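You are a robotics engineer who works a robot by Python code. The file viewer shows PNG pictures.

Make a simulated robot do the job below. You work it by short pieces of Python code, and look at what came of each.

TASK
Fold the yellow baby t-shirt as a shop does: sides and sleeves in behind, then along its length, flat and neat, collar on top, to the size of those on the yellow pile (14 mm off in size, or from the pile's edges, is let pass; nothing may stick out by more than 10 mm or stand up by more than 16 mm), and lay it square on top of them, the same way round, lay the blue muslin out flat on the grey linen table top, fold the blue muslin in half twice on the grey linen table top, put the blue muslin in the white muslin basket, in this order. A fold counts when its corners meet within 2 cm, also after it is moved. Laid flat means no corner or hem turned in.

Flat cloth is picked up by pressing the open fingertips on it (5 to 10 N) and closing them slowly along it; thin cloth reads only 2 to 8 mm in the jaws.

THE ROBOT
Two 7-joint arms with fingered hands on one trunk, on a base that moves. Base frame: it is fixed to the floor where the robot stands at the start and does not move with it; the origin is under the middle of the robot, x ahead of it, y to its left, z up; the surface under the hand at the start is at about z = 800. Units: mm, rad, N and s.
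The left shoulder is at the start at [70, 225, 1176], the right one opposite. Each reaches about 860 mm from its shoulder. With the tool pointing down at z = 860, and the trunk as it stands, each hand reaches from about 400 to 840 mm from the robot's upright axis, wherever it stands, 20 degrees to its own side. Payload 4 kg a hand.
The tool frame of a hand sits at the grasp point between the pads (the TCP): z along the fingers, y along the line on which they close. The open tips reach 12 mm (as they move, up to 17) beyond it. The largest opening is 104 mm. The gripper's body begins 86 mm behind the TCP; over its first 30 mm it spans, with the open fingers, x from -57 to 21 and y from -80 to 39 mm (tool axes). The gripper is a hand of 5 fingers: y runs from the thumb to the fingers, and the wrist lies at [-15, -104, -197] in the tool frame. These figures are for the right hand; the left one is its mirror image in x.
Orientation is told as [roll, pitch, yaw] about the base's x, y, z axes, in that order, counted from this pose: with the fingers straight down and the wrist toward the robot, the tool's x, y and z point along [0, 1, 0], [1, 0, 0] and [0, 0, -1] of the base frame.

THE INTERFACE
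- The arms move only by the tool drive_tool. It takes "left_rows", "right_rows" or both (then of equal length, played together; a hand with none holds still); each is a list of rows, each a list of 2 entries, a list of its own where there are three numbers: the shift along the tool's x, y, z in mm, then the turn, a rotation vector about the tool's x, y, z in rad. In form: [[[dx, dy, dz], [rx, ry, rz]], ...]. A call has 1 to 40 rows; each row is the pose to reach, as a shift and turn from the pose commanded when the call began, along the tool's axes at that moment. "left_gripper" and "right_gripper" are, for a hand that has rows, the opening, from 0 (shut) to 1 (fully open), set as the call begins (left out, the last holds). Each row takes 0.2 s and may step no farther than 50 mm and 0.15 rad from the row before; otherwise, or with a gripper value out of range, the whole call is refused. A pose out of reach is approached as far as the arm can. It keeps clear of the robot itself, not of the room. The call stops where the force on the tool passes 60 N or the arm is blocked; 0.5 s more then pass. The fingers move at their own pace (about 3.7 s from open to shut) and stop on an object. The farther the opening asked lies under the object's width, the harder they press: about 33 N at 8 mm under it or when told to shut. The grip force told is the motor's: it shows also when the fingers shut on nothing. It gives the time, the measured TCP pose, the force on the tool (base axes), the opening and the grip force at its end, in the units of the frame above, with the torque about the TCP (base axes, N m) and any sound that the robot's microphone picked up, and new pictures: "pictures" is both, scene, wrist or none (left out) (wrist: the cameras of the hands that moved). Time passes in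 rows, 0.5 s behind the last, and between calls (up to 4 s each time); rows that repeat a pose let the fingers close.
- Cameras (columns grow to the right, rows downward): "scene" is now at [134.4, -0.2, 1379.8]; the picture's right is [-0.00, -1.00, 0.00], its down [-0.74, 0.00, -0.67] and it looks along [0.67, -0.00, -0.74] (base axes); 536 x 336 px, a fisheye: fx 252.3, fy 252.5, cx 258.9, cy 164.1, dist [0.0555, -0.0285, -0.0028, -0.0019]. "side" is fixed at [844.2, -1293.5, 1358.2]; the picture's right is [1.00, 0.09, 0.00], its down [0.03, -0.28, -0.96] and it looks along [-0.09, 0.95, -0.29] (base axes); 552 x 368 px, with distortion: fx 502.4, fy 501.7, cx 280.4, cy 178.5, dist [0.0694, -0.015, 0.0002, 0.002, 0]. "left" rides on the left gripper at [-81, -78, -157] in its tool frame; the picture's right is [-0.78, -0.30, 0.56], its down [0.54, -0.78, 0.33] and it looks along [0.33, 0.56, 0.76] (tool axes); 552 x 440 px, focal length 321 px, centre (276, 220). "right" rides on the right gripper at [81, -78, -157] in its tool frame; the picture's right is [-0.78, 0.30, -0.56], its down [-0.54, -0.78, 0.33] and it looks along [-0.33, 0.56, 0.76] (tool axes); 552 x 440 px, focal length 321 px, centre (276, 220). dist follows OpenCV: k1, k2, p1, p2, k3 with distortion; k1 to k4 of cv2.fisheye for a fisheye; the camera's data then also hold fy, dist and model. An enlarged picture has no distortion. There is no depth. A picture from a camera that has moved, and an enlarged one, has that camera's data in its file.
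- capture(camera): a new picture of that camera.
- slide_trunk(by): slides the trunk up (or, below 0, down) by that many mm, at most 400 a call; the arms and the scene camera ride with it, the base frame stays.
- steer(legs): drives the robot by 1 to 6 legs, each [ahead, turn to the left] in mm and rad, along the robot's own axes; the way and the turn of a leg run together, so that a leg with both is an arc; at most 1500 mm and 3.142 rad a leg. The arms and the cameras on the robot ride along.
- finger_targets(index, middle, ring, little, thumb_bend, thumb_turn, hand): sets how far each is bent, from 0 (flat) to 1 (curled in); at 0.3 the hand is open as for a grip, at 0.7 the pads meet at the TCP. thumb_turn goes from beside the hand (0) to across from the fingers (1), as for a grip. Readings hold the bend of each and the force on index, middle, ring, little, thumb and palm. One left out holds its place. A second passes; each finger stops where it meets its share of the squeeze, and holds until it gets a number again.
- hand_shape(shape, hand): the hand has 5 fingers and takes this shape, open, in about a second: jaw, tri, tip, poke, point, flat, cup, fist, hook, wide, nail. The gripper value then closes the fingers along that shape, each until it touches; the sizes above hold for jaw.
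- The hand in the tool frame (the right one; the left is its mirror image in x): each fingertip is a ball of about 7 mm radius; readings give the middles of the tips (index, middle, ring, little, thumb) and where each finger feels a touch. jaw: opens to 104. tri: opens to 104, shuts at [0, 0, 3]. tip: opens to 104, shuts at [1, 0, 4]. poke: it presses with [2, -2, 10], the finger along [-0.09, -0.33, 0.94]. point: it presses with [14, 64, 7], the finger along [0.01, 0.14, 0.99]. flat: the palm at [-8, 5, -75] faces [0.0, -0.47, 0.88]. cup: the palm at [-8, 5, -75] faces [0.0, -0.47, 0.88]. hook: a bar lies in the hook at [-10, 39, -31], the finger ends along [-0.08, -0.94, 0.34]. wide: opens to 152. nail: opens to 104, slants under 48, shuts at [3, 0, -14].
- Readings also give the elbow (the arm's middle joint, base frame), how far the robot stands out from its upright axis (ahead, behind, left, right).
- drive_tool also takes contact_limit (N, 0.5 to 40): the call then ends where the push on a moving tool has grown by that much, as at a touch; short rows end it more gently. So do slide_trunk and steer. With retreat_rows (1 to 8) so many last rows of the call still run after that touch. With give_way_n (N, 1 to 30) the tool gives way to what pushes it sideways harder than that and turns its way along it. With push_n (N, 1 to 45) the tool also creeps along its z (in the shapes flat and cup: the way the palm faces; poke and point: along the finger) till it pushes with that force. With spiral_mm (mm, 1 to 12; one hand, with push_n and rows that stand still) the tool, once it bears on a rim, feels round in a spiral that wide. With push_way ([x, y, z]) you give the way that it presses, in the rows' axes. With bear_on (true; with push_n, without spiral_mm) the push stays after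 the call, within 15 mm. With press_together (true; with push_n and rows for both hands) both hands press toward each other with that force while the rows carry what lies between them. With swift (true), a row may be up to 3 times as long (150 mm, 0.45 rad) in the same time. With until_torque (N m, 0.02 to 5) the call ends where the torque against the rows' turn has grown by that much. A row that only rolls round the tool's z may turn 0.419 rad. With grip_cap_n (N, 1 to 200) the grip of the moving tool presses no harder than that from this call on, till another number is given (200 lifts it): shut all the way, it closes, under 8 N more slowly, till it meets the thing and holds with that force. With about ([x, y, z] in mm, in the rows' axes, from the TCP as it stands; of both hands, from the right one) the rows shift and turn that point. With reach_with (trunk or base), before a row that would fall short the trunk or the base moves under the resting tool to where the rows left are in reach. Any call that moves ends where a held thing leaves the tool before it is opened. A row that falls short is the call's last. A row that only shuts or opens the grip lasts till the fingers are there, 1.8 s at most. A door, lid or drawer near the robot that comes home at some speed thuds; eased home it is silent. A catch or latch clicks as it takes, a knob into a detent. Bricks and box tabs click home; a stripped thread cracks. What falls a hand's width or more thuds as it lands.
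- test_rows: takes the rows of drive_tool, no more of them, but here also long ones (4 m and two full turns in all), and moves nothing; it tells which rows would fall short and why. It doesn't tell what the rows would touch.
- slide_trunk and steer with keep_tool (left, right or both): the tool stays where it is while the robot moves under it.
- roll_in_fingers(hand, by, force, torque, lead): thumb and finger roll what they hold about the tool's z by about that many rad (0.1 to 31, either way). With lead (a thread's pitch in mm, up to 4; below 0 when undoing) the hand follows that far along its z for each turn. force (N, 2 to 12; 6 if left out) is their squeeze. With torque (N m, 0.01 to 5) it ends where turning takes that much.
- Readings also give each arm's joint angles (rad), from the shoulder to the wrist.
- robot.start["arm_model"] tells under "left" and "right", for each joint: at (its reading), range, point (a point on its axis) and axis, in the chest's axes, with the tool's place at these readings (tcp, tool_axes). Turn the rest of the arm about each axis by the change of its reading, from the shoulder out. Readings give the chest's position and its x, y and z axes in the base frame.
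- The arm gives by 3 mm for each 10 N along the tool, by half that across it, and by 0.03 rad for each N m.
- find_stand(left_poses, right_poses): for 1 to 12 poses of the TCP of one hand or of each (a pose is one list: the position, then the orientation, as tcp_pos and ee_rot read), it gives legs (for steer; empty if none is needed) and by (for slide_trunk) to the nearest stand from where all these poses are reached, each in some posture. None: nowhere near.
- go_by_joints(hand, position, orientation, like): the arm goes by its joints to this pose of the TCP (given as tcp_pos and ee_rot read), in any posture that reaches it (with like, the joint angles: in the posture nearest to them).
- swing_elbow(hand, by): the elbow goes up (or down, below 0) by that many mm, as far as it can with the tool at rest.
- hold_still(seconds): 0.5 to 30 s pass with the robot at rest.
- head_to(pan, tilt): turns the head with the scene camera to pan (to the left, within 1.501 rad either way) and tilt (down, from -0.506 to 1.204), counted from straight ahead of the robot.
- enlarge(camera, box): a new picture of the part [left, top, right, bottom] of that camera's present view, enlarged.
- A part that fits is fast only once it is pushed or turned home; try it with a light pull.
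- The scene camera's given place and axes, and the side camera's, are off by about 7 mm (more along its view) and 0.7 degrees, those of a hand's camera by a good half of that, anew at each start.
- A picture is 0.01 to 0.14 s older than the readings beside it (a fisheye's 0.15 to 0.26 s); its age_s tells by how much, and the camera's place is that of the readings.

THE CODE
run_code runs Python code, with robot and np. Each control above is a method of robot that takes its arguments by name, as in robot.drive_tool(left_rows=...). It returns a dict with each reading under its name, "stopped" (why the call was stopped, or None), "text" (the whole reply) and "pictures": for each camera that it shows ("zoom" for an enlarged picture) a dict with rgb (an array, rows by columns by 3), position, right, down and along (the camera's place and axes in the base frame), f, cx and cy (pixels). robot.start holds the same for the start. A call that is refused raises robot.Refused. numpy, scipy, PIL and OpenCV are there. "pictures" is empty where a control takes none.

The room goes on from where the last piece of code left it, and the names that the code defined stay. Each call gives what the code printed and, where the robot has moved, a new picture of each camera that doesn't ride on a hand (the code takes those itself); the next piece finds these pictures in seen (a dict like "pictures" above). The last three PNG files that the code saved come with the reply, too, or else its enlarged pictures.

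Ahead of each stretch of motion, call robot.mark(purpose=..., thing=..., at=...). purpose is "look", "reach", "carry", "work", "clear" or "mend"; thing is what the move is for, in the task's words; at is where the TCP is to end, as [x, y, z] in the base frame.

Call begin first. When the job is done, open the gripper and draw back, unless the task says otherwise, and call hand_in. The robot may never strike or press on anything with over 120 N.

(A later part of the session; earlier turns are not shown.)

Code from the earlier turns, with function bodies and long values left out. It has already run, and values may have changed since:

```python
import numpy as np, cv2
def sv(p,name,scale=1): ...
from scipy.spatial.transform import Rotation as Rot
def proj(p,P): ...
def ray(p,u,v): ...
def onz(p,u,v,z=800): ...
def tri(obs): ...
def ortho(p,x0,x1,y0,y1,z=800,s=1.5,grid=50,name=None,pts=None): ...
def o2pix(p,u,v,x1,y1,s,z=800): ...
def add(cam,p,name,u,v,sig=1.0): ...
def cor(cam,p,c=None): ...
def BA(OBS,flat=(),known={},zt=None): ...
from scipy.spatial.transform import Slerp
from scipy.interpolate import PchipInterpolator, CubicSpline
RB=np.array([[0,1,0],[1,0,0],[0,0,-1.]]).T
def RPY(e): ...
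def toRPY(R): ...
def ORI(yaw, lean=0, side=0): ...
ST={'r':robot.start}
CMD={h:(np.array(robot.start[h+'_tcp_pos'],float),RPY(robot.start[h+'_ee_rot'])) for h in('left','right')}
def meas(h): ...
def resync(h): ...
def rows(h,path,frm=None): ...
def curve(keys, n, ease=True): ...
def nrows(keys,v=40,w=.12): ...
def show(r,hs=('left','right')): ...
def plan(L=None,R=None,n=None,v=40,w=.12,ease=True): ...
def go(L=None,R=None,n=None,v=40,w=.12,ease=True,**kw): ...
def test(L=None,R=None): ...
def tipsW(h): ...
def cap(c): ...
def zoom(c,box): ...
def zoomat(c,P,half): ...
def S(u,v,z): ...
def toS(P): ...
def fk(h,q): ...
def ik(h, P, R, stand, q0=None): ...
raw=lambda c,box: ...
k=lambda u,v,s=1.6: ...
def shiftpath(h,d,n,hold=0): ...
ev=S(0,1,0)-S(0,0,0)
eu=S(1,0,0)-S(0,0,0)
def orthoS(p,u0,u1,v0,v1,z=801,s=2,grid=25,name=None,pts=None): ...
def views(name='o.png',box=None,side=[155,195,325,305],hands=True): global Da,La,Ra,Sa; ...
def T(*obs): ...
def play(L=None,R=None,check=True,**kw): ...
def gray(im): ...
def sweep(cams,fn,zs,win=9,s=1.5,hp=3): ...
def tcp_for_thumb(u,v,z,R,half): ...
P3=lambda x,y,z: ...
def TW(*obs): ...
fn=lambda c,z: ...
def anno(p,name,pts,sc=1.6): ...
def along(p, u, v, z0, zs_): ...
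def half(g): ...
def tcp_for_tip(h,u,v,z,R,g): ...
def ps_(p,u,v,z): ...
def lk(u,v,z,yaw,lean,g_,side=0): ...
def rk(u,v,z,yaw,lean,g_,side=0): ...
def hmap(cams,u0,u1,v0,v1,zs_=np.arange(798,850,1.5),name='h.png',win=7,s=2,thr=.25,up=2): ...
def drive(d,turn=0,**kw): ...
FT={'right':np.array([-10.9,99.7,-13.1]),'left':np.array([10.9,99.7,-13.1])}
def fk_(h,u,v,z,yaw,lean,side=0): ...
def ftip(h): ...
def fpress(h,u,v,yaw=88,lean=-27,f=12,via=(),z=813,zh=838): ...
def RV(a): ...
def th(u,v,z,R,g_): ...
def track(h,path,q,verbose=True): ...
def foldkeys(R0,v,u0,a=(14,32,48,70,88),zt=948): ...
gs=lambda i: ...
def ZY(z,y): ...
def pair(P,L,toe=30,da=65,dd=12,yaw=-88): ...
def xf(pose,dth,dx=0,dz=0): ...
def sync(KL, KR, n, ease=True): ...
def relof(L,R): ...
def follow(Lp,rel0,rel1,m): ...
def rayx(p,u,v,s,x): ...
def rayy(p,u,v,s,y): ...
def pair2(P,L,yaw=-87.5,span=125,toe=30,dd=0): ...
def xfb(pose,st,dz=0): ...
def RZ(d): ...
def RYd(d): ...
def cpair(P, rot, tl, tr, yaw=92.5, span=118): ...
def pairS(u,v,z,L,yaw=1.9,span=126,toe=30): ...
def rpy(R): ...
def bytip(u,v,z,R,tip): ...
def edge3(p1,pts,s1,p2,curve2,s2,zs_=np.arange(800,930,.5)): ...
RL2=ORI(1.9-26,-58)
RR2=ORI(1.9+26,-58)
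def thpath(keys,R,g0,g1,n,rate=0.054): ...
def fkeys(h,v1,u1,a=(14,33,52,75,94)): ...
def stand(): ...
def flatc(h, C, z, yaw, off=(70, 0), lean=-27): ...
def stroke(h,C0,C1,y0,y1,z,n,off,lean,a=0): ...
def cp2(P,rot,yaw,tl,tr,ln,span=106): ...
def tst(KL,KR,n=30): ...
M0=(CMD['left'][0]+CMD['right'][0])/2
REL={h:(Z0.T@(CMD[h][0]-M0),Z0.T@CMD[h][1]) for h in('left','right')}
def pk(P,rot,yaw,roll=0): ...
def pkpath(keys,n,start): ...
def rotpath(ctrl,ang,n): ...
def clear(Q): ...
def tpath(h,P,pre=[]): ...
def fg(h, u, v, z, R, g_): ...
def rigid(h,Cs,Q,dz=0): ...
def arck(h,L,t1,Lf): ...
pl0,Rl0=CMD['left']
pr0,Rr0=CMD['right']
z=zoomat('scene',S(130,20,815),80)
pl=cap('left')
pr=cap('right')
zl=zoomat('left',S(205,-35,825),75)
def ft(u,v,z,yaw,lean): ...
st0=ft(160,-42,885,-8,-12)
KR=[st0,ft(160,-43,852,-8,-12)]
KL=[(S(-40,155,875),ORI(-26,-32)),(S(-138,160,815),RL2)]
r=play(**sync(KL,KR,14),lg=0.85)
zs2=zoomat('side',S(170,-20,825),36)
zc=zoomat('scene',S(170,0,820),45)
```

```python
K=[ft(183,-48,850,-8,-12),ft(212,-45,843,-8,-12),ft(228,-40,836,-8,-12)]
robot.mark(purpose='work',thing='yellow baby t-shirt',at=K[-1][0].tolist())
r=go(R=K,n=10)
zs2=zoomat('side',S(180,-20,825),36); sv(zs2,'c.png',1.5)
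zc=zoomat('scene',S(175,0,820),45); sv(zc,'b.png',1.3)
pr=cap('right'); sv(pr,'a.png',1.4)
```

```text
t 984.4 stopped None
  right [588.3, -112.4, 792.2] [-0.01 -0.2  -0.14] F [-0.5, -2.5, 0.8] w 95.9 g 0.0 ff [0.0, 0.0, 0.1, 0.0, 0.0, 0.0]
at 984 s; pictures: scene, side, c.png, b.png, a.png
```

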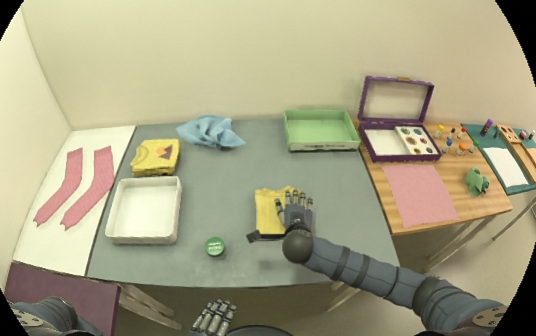

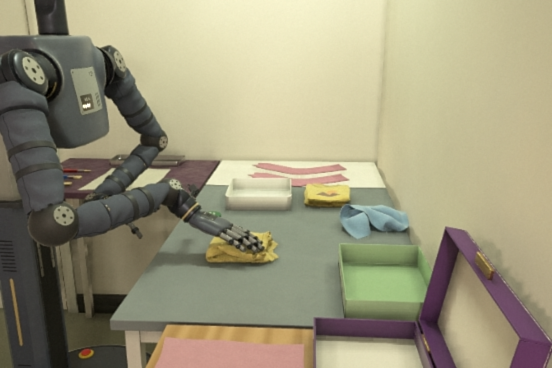

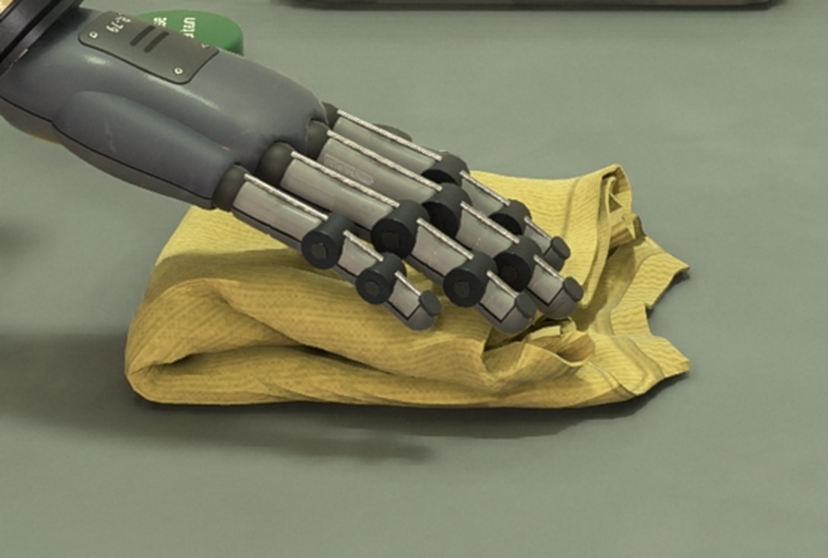

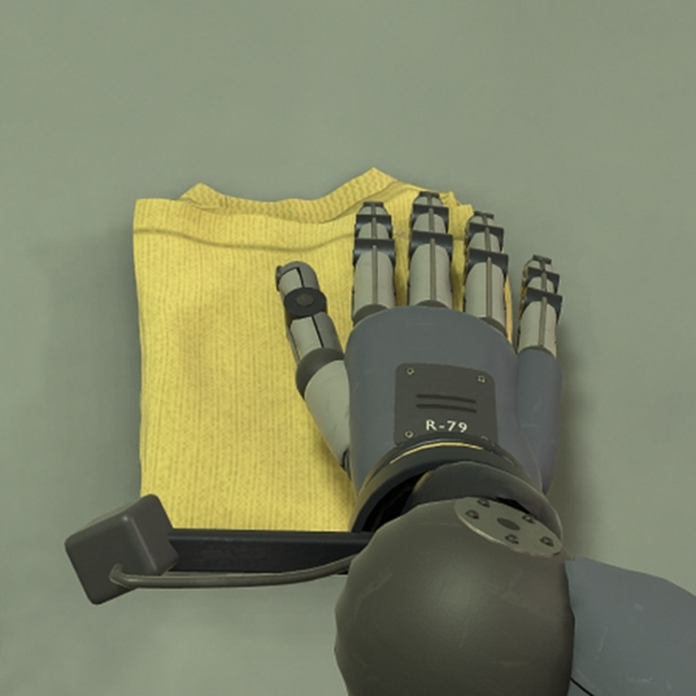

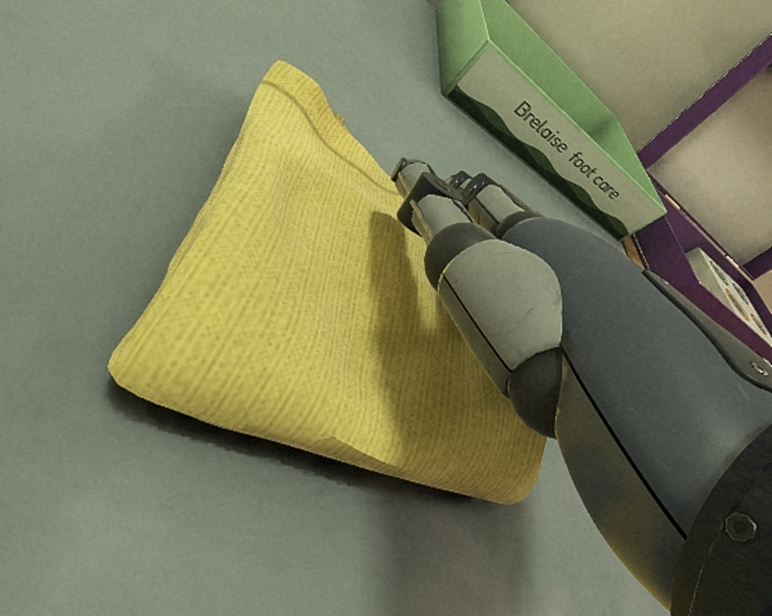

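```python
Cp=(166,9); C=S(*Cp,0); Y0=-20; off=(60,-3)
Qp=rotpath([(0,166,9,0),(.5,85,5,90),(1,-5,30,179)],0,32)
print(tpath('right',[flatc('right',S(u,v,0),812,Y0+a,off) for u,v,a in Qp[::2]]+[flatc('right',S(-5,30,0),812,Y0+179,off)],[flatc('right',C,850,Y0,off)]))
tg=flatc('right',C,850,Y0,off)
robot.mark(purpose='reach',thing='yellow baby t-shirt',at=tg[0].tolist())
r=go(R=[ft(228,-38,856,-10,-14),flatc('right',C,866,Y0+2,off,-24),flatc('right',C,852,Y0,off)],n=9)
zs2=zoomat('side',S(180,-20,825),36); sv(zs2,'c.png',1.5)
zc=zoomat('scene',S(175,0,820),45); sv(zc,'b.png',1.3); orthoS(zc,50,290,-110,120,820,3,name='a.png')
```

```text
['every row is in reach']
t 986.7 stopped None
  right [600.2, -74.0, 783.2] [-0.01 -0.47 -0.34] F [0.4, -1.7, 1.5] w 95.9 g 0.1 ff [0.0, 0.1, 0.0, 0.0, 0.0, 0.0]
at 987 s; pictures: scene, side, c.png, b.png, a.png
```

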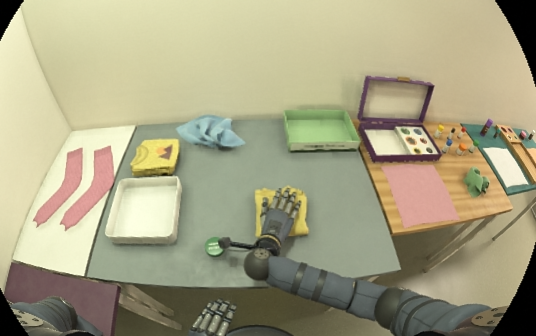

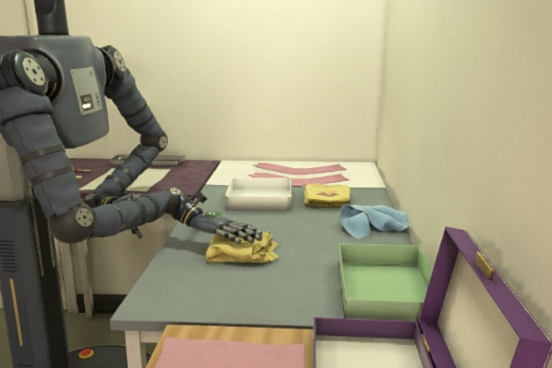

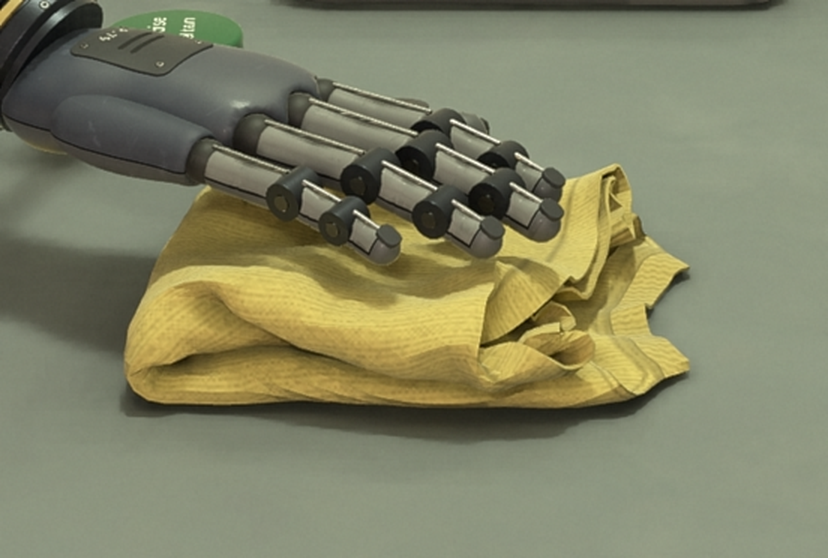

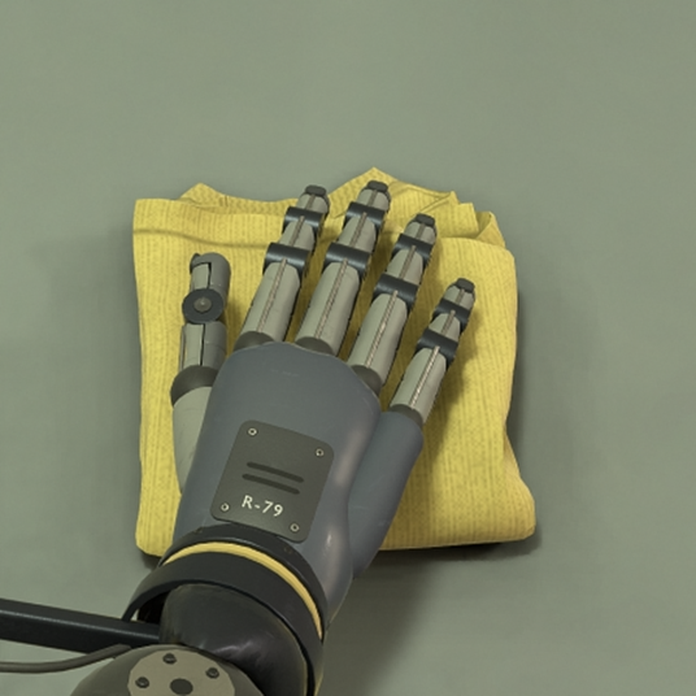

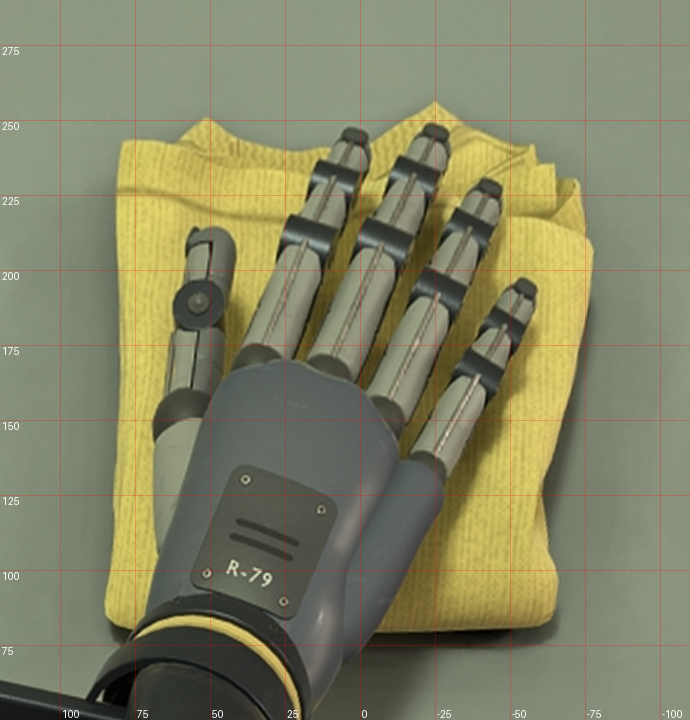

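```python
r=go(R=[flatc('right',C,820,Y0,off)],n=6)
r=play(R=shiftpath('right',[0,0,0],5),push_n=13)
print(tipsW('right')[:,2].round(1))
zc=zoomat('scene',S(175,0,820),45); orthoS(zc,50,290,-110,120,815,3,name='a.png')
zs2=zoomat('side',S(180,-20,825),36); sv(zs2,'c.png',1.5)
```

```text
t 988.4 stopped None
  right [600.9, -74.3, 753.1] [-0.01 -0.48 -0.34] F [0.0, -0.1, 2.6] w 95.9 g 0.1 ff [0.0, 0.1, 0.0, 0.0, 0.1, 0.0]
t 990.1 stopped None
  right [600.9, -73.3, 748.8] [-0.   -0.48 -0.35] F [0.4, -0.7, 11.3] w 95.9 g 0.0 ff [0.0, 0.1, 0.0, 0.0, 0.0, 0.0]
[815.2 814.7 815.5 817.  818. ]
at 992 s; pictures: scene, side, a.png, c.png
```

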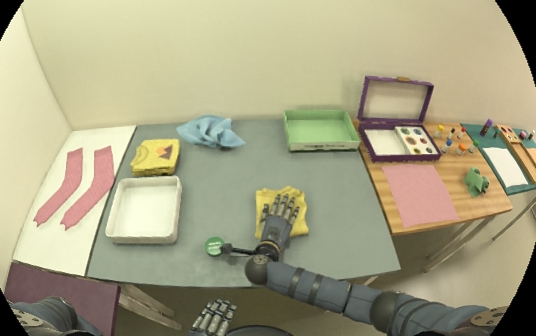

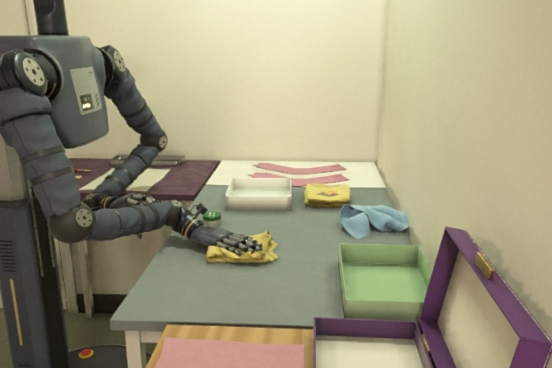

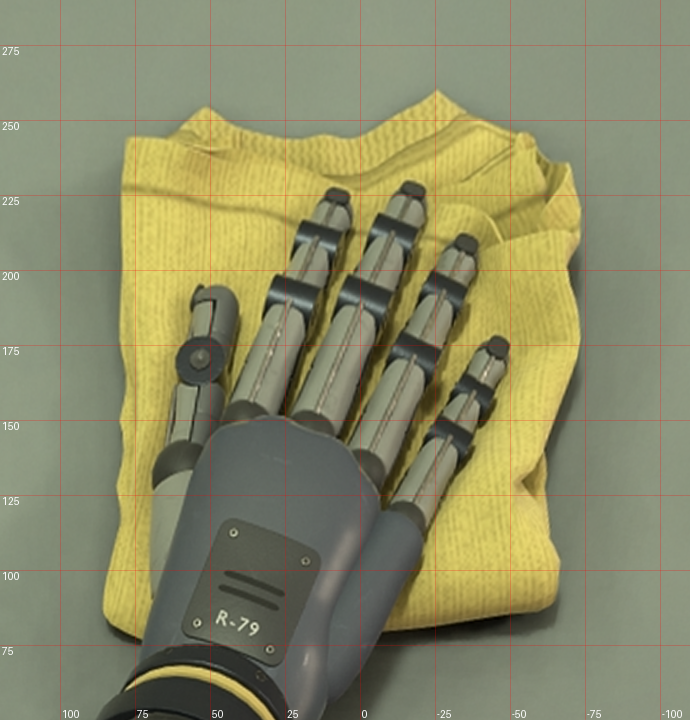

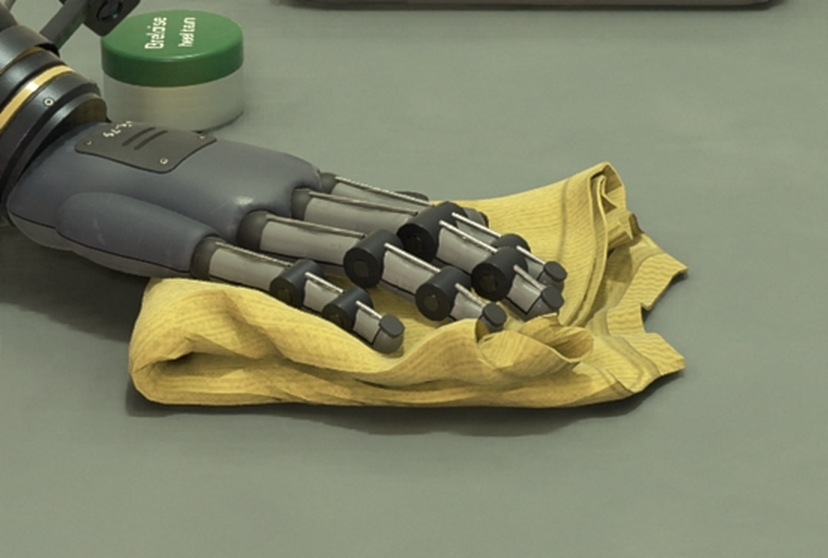

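```python
Qp=rotpath([(0,166,9,0),(.5,95,8,90),(1,-13,36,179.2)],0,32)
P=rigid('right',Cp,Qp,2.5)
robot.mark(purpose='work',thing='yellow baby t-shirt',at=P[-1][0].tolist())
r=play(R=P)
zc=zoomat('scene',S(-10,36,810),55); orthoS(zc,-130,110,-80,160,815,3,name='a.png')
zs2=zoomat('side',S(-10,30,810),36); sv(zs2,'c.png',1.5)
pl=cap('left'); sv(pl,'b.png',1.5)
```

```text
t 999.4 stopped None
  right [462.4, -84.0, 749.4] [ 0.01 -0.49  2.77] F [1.7, -1.7, 7.9] w 95.9 g 0.0 ff [0.0, 0.0, 0.0, 0.1, 0.0, 0.0]
at 1000 s; pictures: scene, side, a.png, c.png, b.png
```

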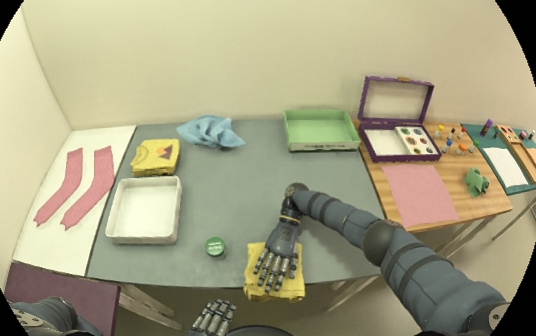

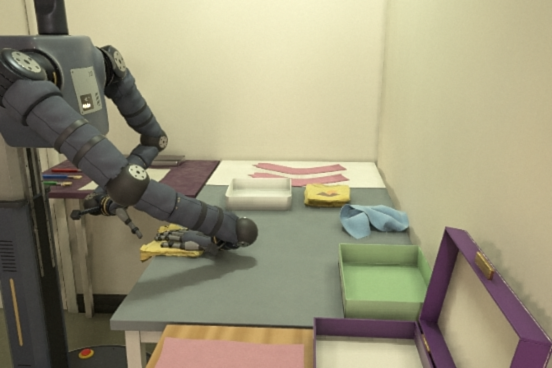

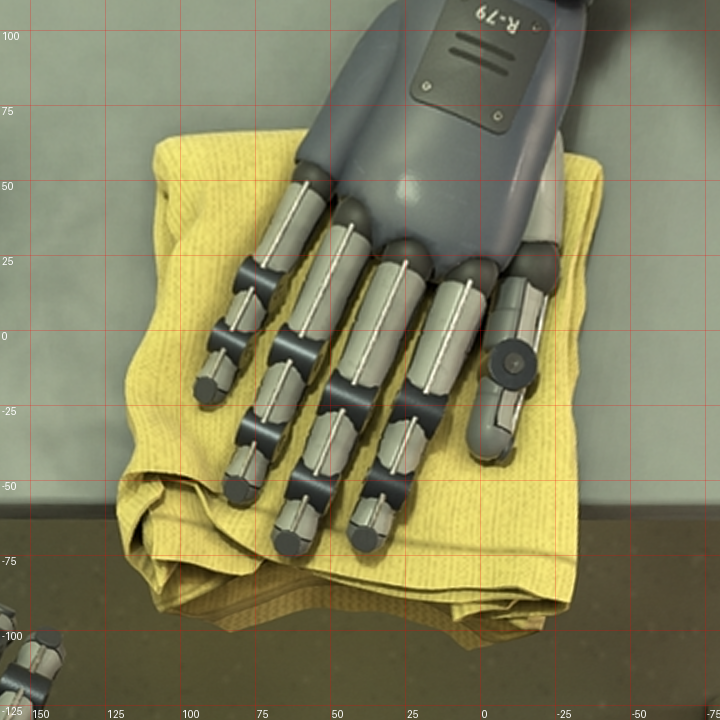

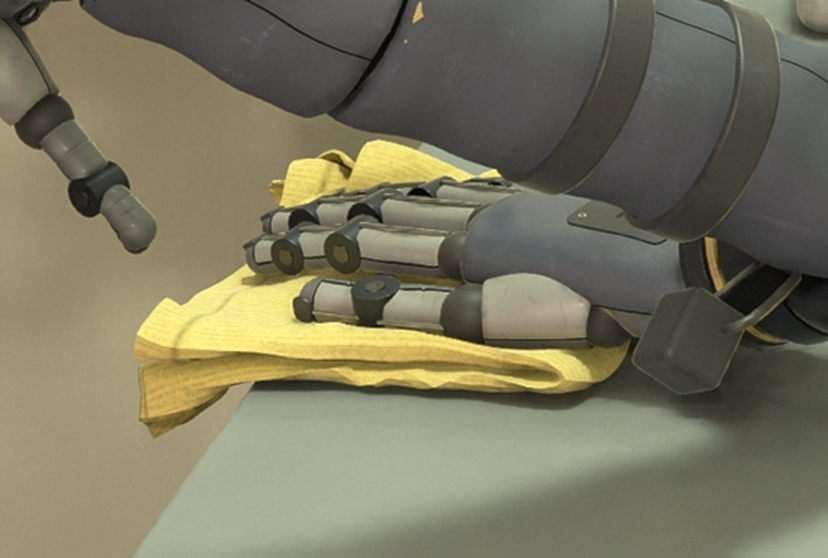

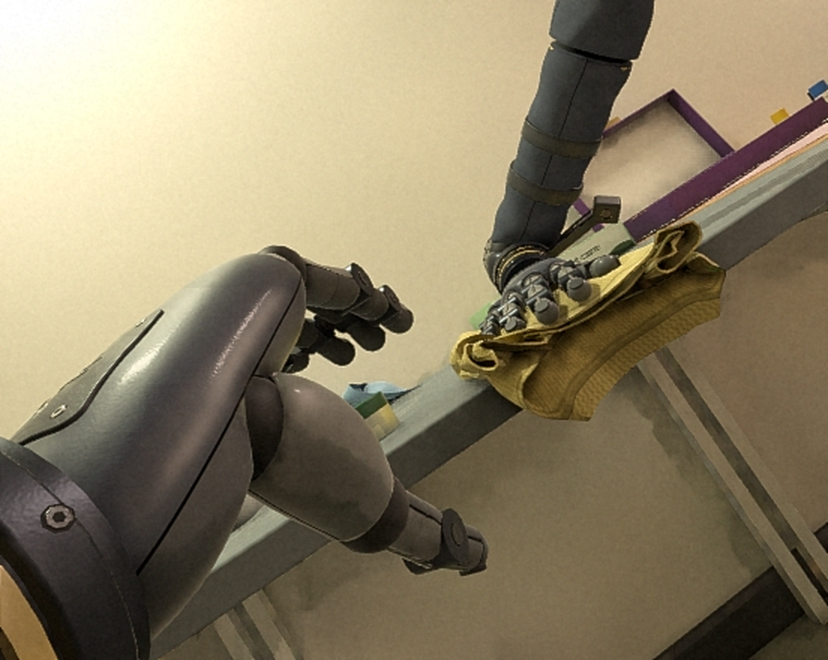

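```python
p0,R0=CMD['right']
KR=[(p0+[0,0,35],R0),(S(-20,-50,850),ORI(100,-30)),(S(-95,-95,860),ORI(48,-44))]
r=go(R=KR,n=22) if False else None
robot.mark(purpose='reach',thing='yellow baby t-shirt',at=th(-125,-30,750,RR2,.85)[0].tolist())
print(tpath('right',curve([CMD['right']]+KR,20)))
r=go(R=KR,n=22)
r=robot.hand_shape(shape='jaw',hand='right'); ST['r']=r
RL3=ORI(1.9-30,-58); RR3=ORI(1.9+20,-58)
KL=[th(-150,135,760,RL3,.85),th(-128,118,750,RL3,.85)]
KR=[th(-150,-65,775,ORI(32,-54),.85),th(-130,-30,750,RR3,.85)]
print(tst(KL,KR,10))
r=play(**sync(KL,KR,11),rg=.85)
zc=zoomat('scene',S(-10,36,810),55); orthoS(zc,-130,110,-80,160,815,3,name='c.png')
zl=zoomat('left',S(-75,45,800),170); zr=zoomat('right',S(-75,45,800),170); sv(zl,'a.png',1.5); sv(zr,'b.png',1.5)
```

```text
['every row is in reach']
t 1004.4 stopped None
  right [364.3, -201.5, 860.0] [ 0.01 -0.76  0.83] F [0.5, -2.3, -0.2] w 95.9 g 0.0 ff [0.0, 0.0, 0.0, 0.0, 0.0, 0.0]
['every row is in reach']
t 1008.1 stopped None
  left [347.7, -0.4, 795.1] [ 0.   -1.01 -0.49] F [-3.5, -1.7, 3.1] w 89.9 g 0.0 ff [0.0, 0.0, 0.1, 0.0, 0.0, 0.0]
  right [349.2, -128.2, 795.0] [ 0.01 -1.    0.38] F [-0.6, -1.7, -2.1] w 88.5 g 0.0 ff [0.0, 0.0, 0.0, 0.0, 0.0, 0.0]
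at 1008 s; pictures: scene, side, c.png, a.png, b.png
```

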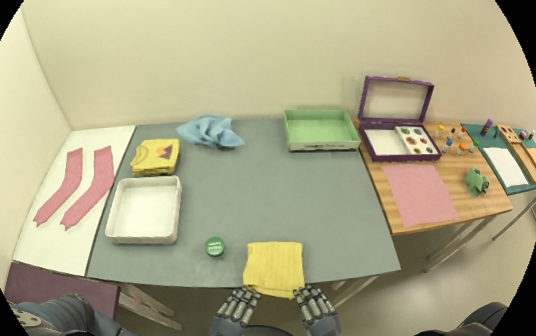

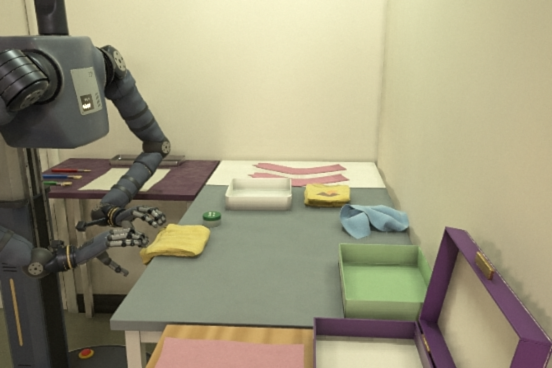

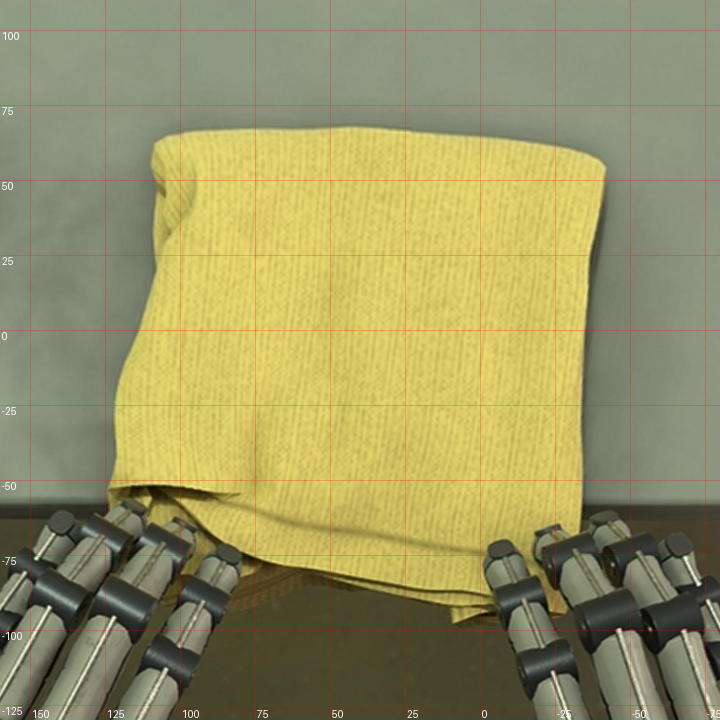

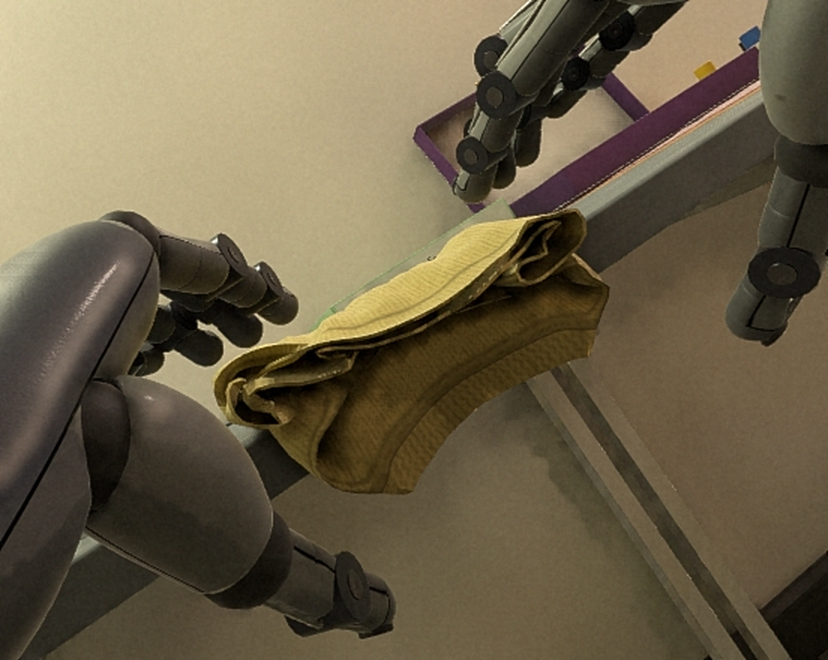

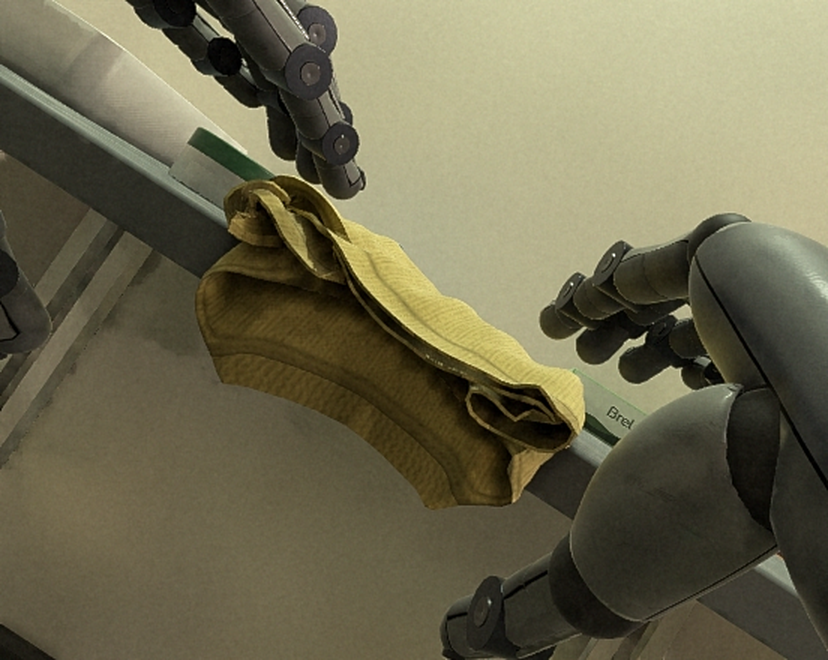

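```python
print('L collar tip',T((zl,412,493,1.5),(zr,222,382,1.5)))
print('L shoulder',T((zl,315,472,1.5),(zr,200,285,1.5)))
print('R collar tip',T((zl,590,357,1.5),(zr,430,509,1.5)))
print('R shoulder',T((zl,609,288,1.5),(zr,513,500,1.5)))
print('L flap tip',T((zl,288,420,1.5),(zr,235,232,1.5)))
print('R hem fold',T((zl,583,215,1.5),(zr,578,432,1.5)))
print('R flap seam',T((zl,517,277,1.5),(zr,468,402,1.5)))
print('L lip',T((zl,262,345,1.5),(zr,285,177,1.5)))
zs2=zoomat('side',S(-20,30,810),33); sv(zs2,'c.png',1.5)
zl3=zoomat('left',S(-72,105,810),65); sv(zl3,'a.png',1.5)
zr3=zoomat('right',S(-72,105,810),55); sv(zr3,'b.png',1.5)
```

```text
L collar tip (array([-79.2,  81.5, 752.9]), array([0.9, 0.9]))
L shoulder (array([-79.7, 106.9, 778. ]), array([0.1, 0.1]))
R collar tip (array([-84.2,  -4. , 756.6]), array([1.2, 1.2]))
R shoulder (array([-85.9, -26. , 774.4]), array([1.6, 1.6]))
L flap tip (array([-83.7, 105.3, 799.8]), array([0.7, 0.7]))
R hem fold (array([-91. , -31.4, 804.7]), array([2.8, 2.8]))
R flap seam (array([-89.4,   4.9, 796. ]), array([0.3, 0.3]))
L lip (array([-88.9,  99.2, 825.9]), array([0.3, 0.3]))
at 1008 s; pictures: c.png, a.png, b.png
```

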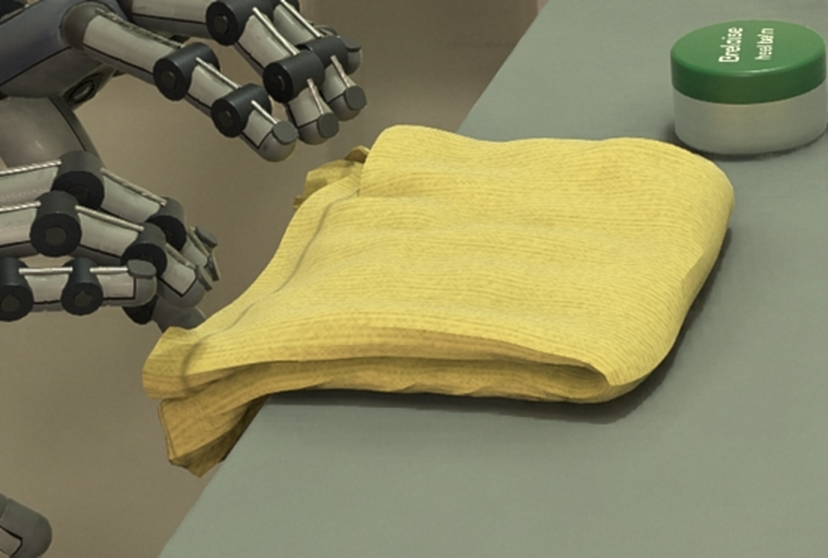

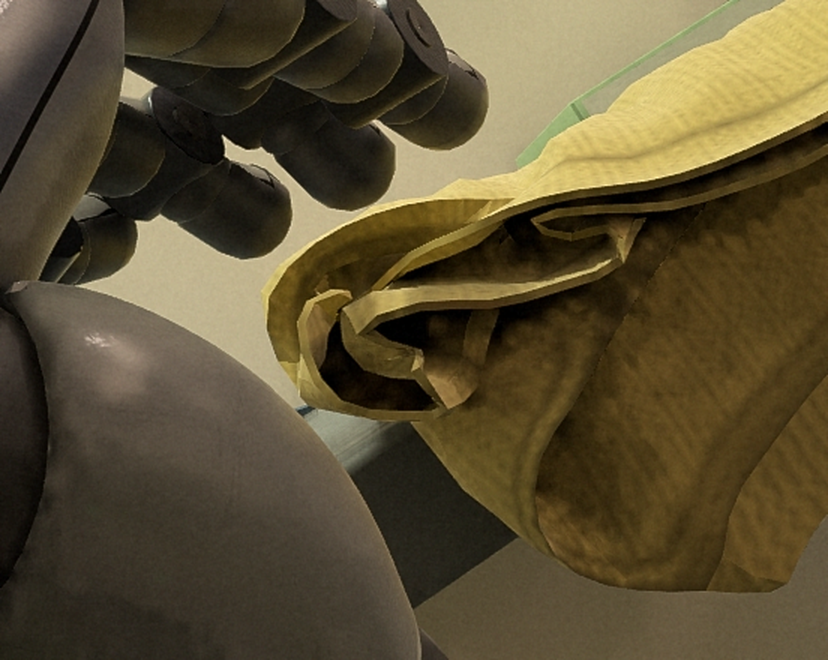

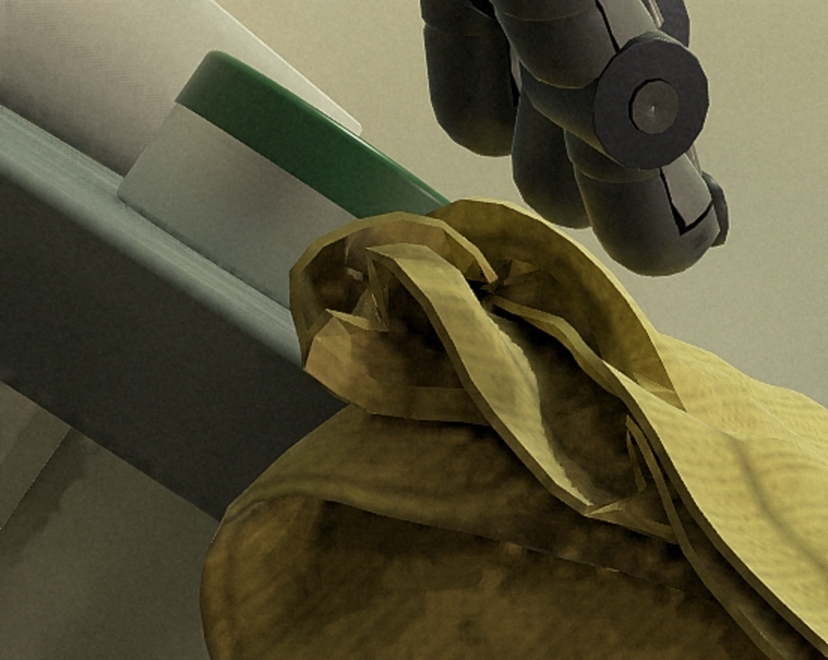

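```python
PAX=-0.6
RL3=ORI(PAX-34,-60); RR3=ORI(PAX+12,-60); RL4=ORI(PAX-34,-68); RR4=ORI(PAX+12,-68)
KL=[th(-95,102,742,RL3,.85),th(-63,94,745,RL3,.85)]
KR=[th(-98,-20,740,RR3,.85),th(-64,-14,743,RR3,.85)]
print(tst(KL,KR,8))
robot.mark(purpose='reach',thing='yellow baby t-shirt',at=th(-66,93,798,RL4,0)[0].tolist())
r=play(**sync(KL,KR,8))
def thp2(keys,Ra,Rb,g0,g1,n):
    out=[]; sl=Slerp([0,1],Rot.from_matrix([Ra,Rb])); K=np.array(keys,float); d=np.r_[0,np.cumsum(np.linalg.norm(np.diff(K,axis=0),axis=1))]; f=PchipInterpolator(d/d[-1],K)
    for i in range(n):
        s=(i+1)/n; out.append(th(*f(s),sl(s).as_matrix(),max(g1,g0-0.054*(i+1))))
    return out
PL=thp2([(-63,94,745),(-63.5,94,775),(-66,93,793)],RL3,RL4,.85,.55,8)
PR=thp2([(-64,-14,743),(-64.5,-14,775),(-68,-13,793)],RR3,RR4,.85,.55,8)
r=play(L=PL,R=PR,lg=.55,rg=.55)
zl=zoomat('left',S(-75,45,805),200); zr=zoomat('right',S(-75,45,805),200); sv(zl,'a.png',1.5); sv(zr,'b.png',1.5)
zs2=zoomat('side',S(-40,30,805),33); sv(zs2,'c.png',1.5)
```

```text
['every row is in reach']
t 1010.2 stopped None
  left [410.1, -23.9, 790.1] [ 0.   -1.04 -0.61] F [-2.2, -0.2, 1.5] w 89.9 g 0.1 ff [0.0, 0.0, 0.0, 0.0, 0.0, 0.0]
  right [414.7, -115.3, 788.1] [ 0.   -1.04  0.19] F [-0.8, -0.4, 0.0] w 88.5 g 0.1 ff [0.0, 0.1, 0.0, 0.0, 0.1, 0.1]
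t 1012.5 stopped None
  left [397.1, -17.6, 827.6] [-0.01 -1.19 -0.6 ] F [-0.9, -0.3, 0.3] w 56.3 g 0.1 ff [0.0, 0.0, 0.0, 0.0, 0.0, 0.1]
  right [399.1, -116.3, 826.7] [-0.   -1.18  0.2 ] F [0.4, -0.7, -1.8] w 56.0 g 0.0 ff [0.1, 0.0, 0.1, 0.0, 0.0, 0.0]
at 1012 s; pictures: scene, side, a.png, b.png, c.png
```

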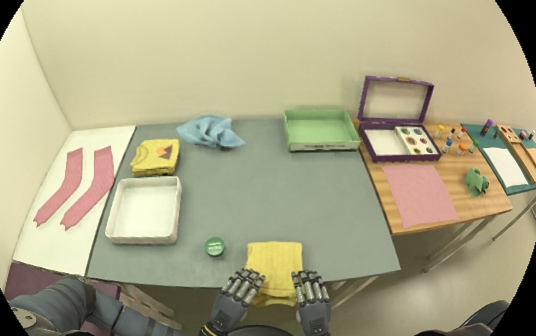

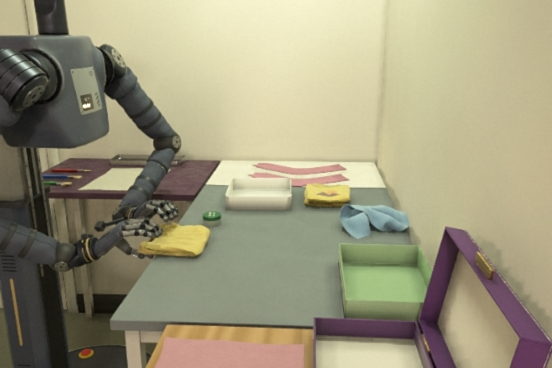

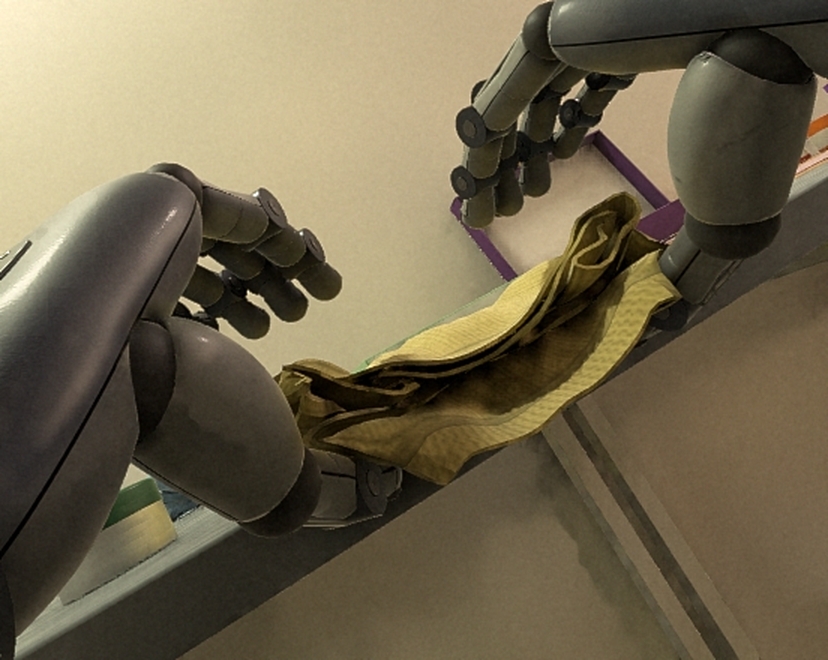

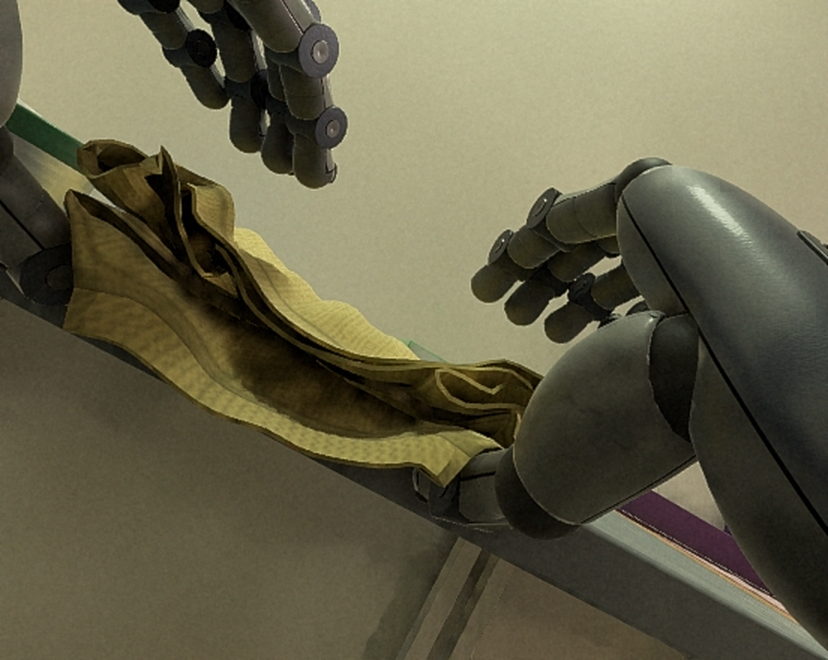

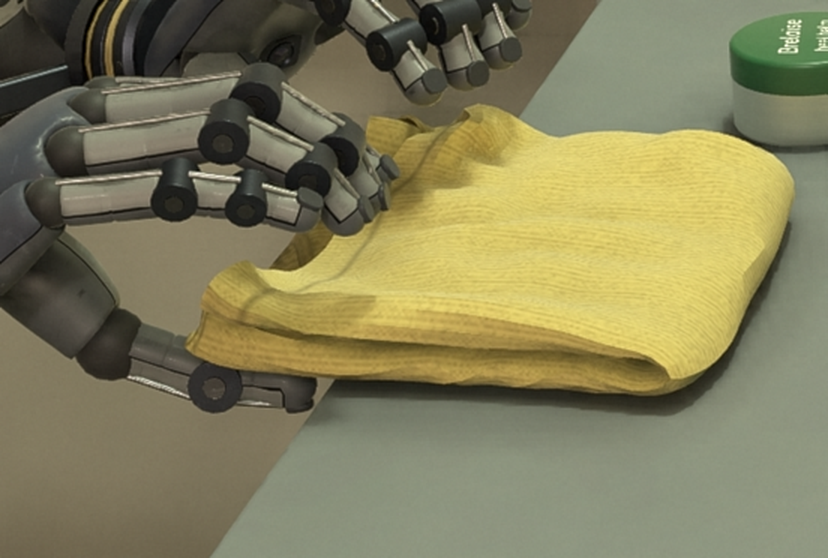

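```python
PL=thpath([(-66,93,793),(-65,92,798)],RL4,.55,0,11); PR=thpath([(-68,-13,793),(-68,-12,798)],RR4,.55,0,11)
r=play(L=PL+[PL[-1]],R=PR+[PR[-1]],lg=0,rg=0,grip_cap_n=16)
zl=zoomat('left',S(-75,45,805),200); zr=zoomat('right',S(-75,45,805),200); sv(np.hstack([zl['rgb'],zr['rgb']]),'a.png',1.3)
zs2=zoomat('side',S(-20,30,805),33); sv(zs2,'b.png',1.5)
zc=zoomat('scene',S(-10,36,810),55); orthoS(zc,-130,110,-80,160,815,3,name='c.png')
print(toS(CMD['left'][0]),toS(CMD['right'][0]),CMD['left'][0][2])
print({h:(REL[h][0].round(1),Rot.from_matrix(REL[h][1]@RB.T).as_euler('yxz',degrees=True).round(1)) for h in REL},M0)
```

```text
t 1015.4 stopped None
  left [389.6, -13.0, 808.8] [ 0.  -1.2 -0.6] F [-0.7, -2.4, 10.2] w 0.0 g 15.6 ff [0.1, 0.0, 0.0, 0.0, 0.0, 0.0]
  right [388.6, -118.4, 807.5] [ 0.   -1.19  0.19] F [1.1, -2.9, 4.8] w 0.0 g 15.8 ff [0.0, 0.0, 0.0, 0.1, 0.0, 0.0]
[-64.97749371  91.98334622] [-67.97238609 -11.99537902] 806.0776986894987
{'left': (array([-4.6, 51.8,  0. ]), array([-68. ,   0. , -33.6])), 'right': (array([  4.6, -51.8,   0. ]), array([-68. ,   0. ,  12.4]))} [393.40372328 -64.11279596 813.45264792]
at 1015 s; pictures: scene, side, a.png, b.png, c.png
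```

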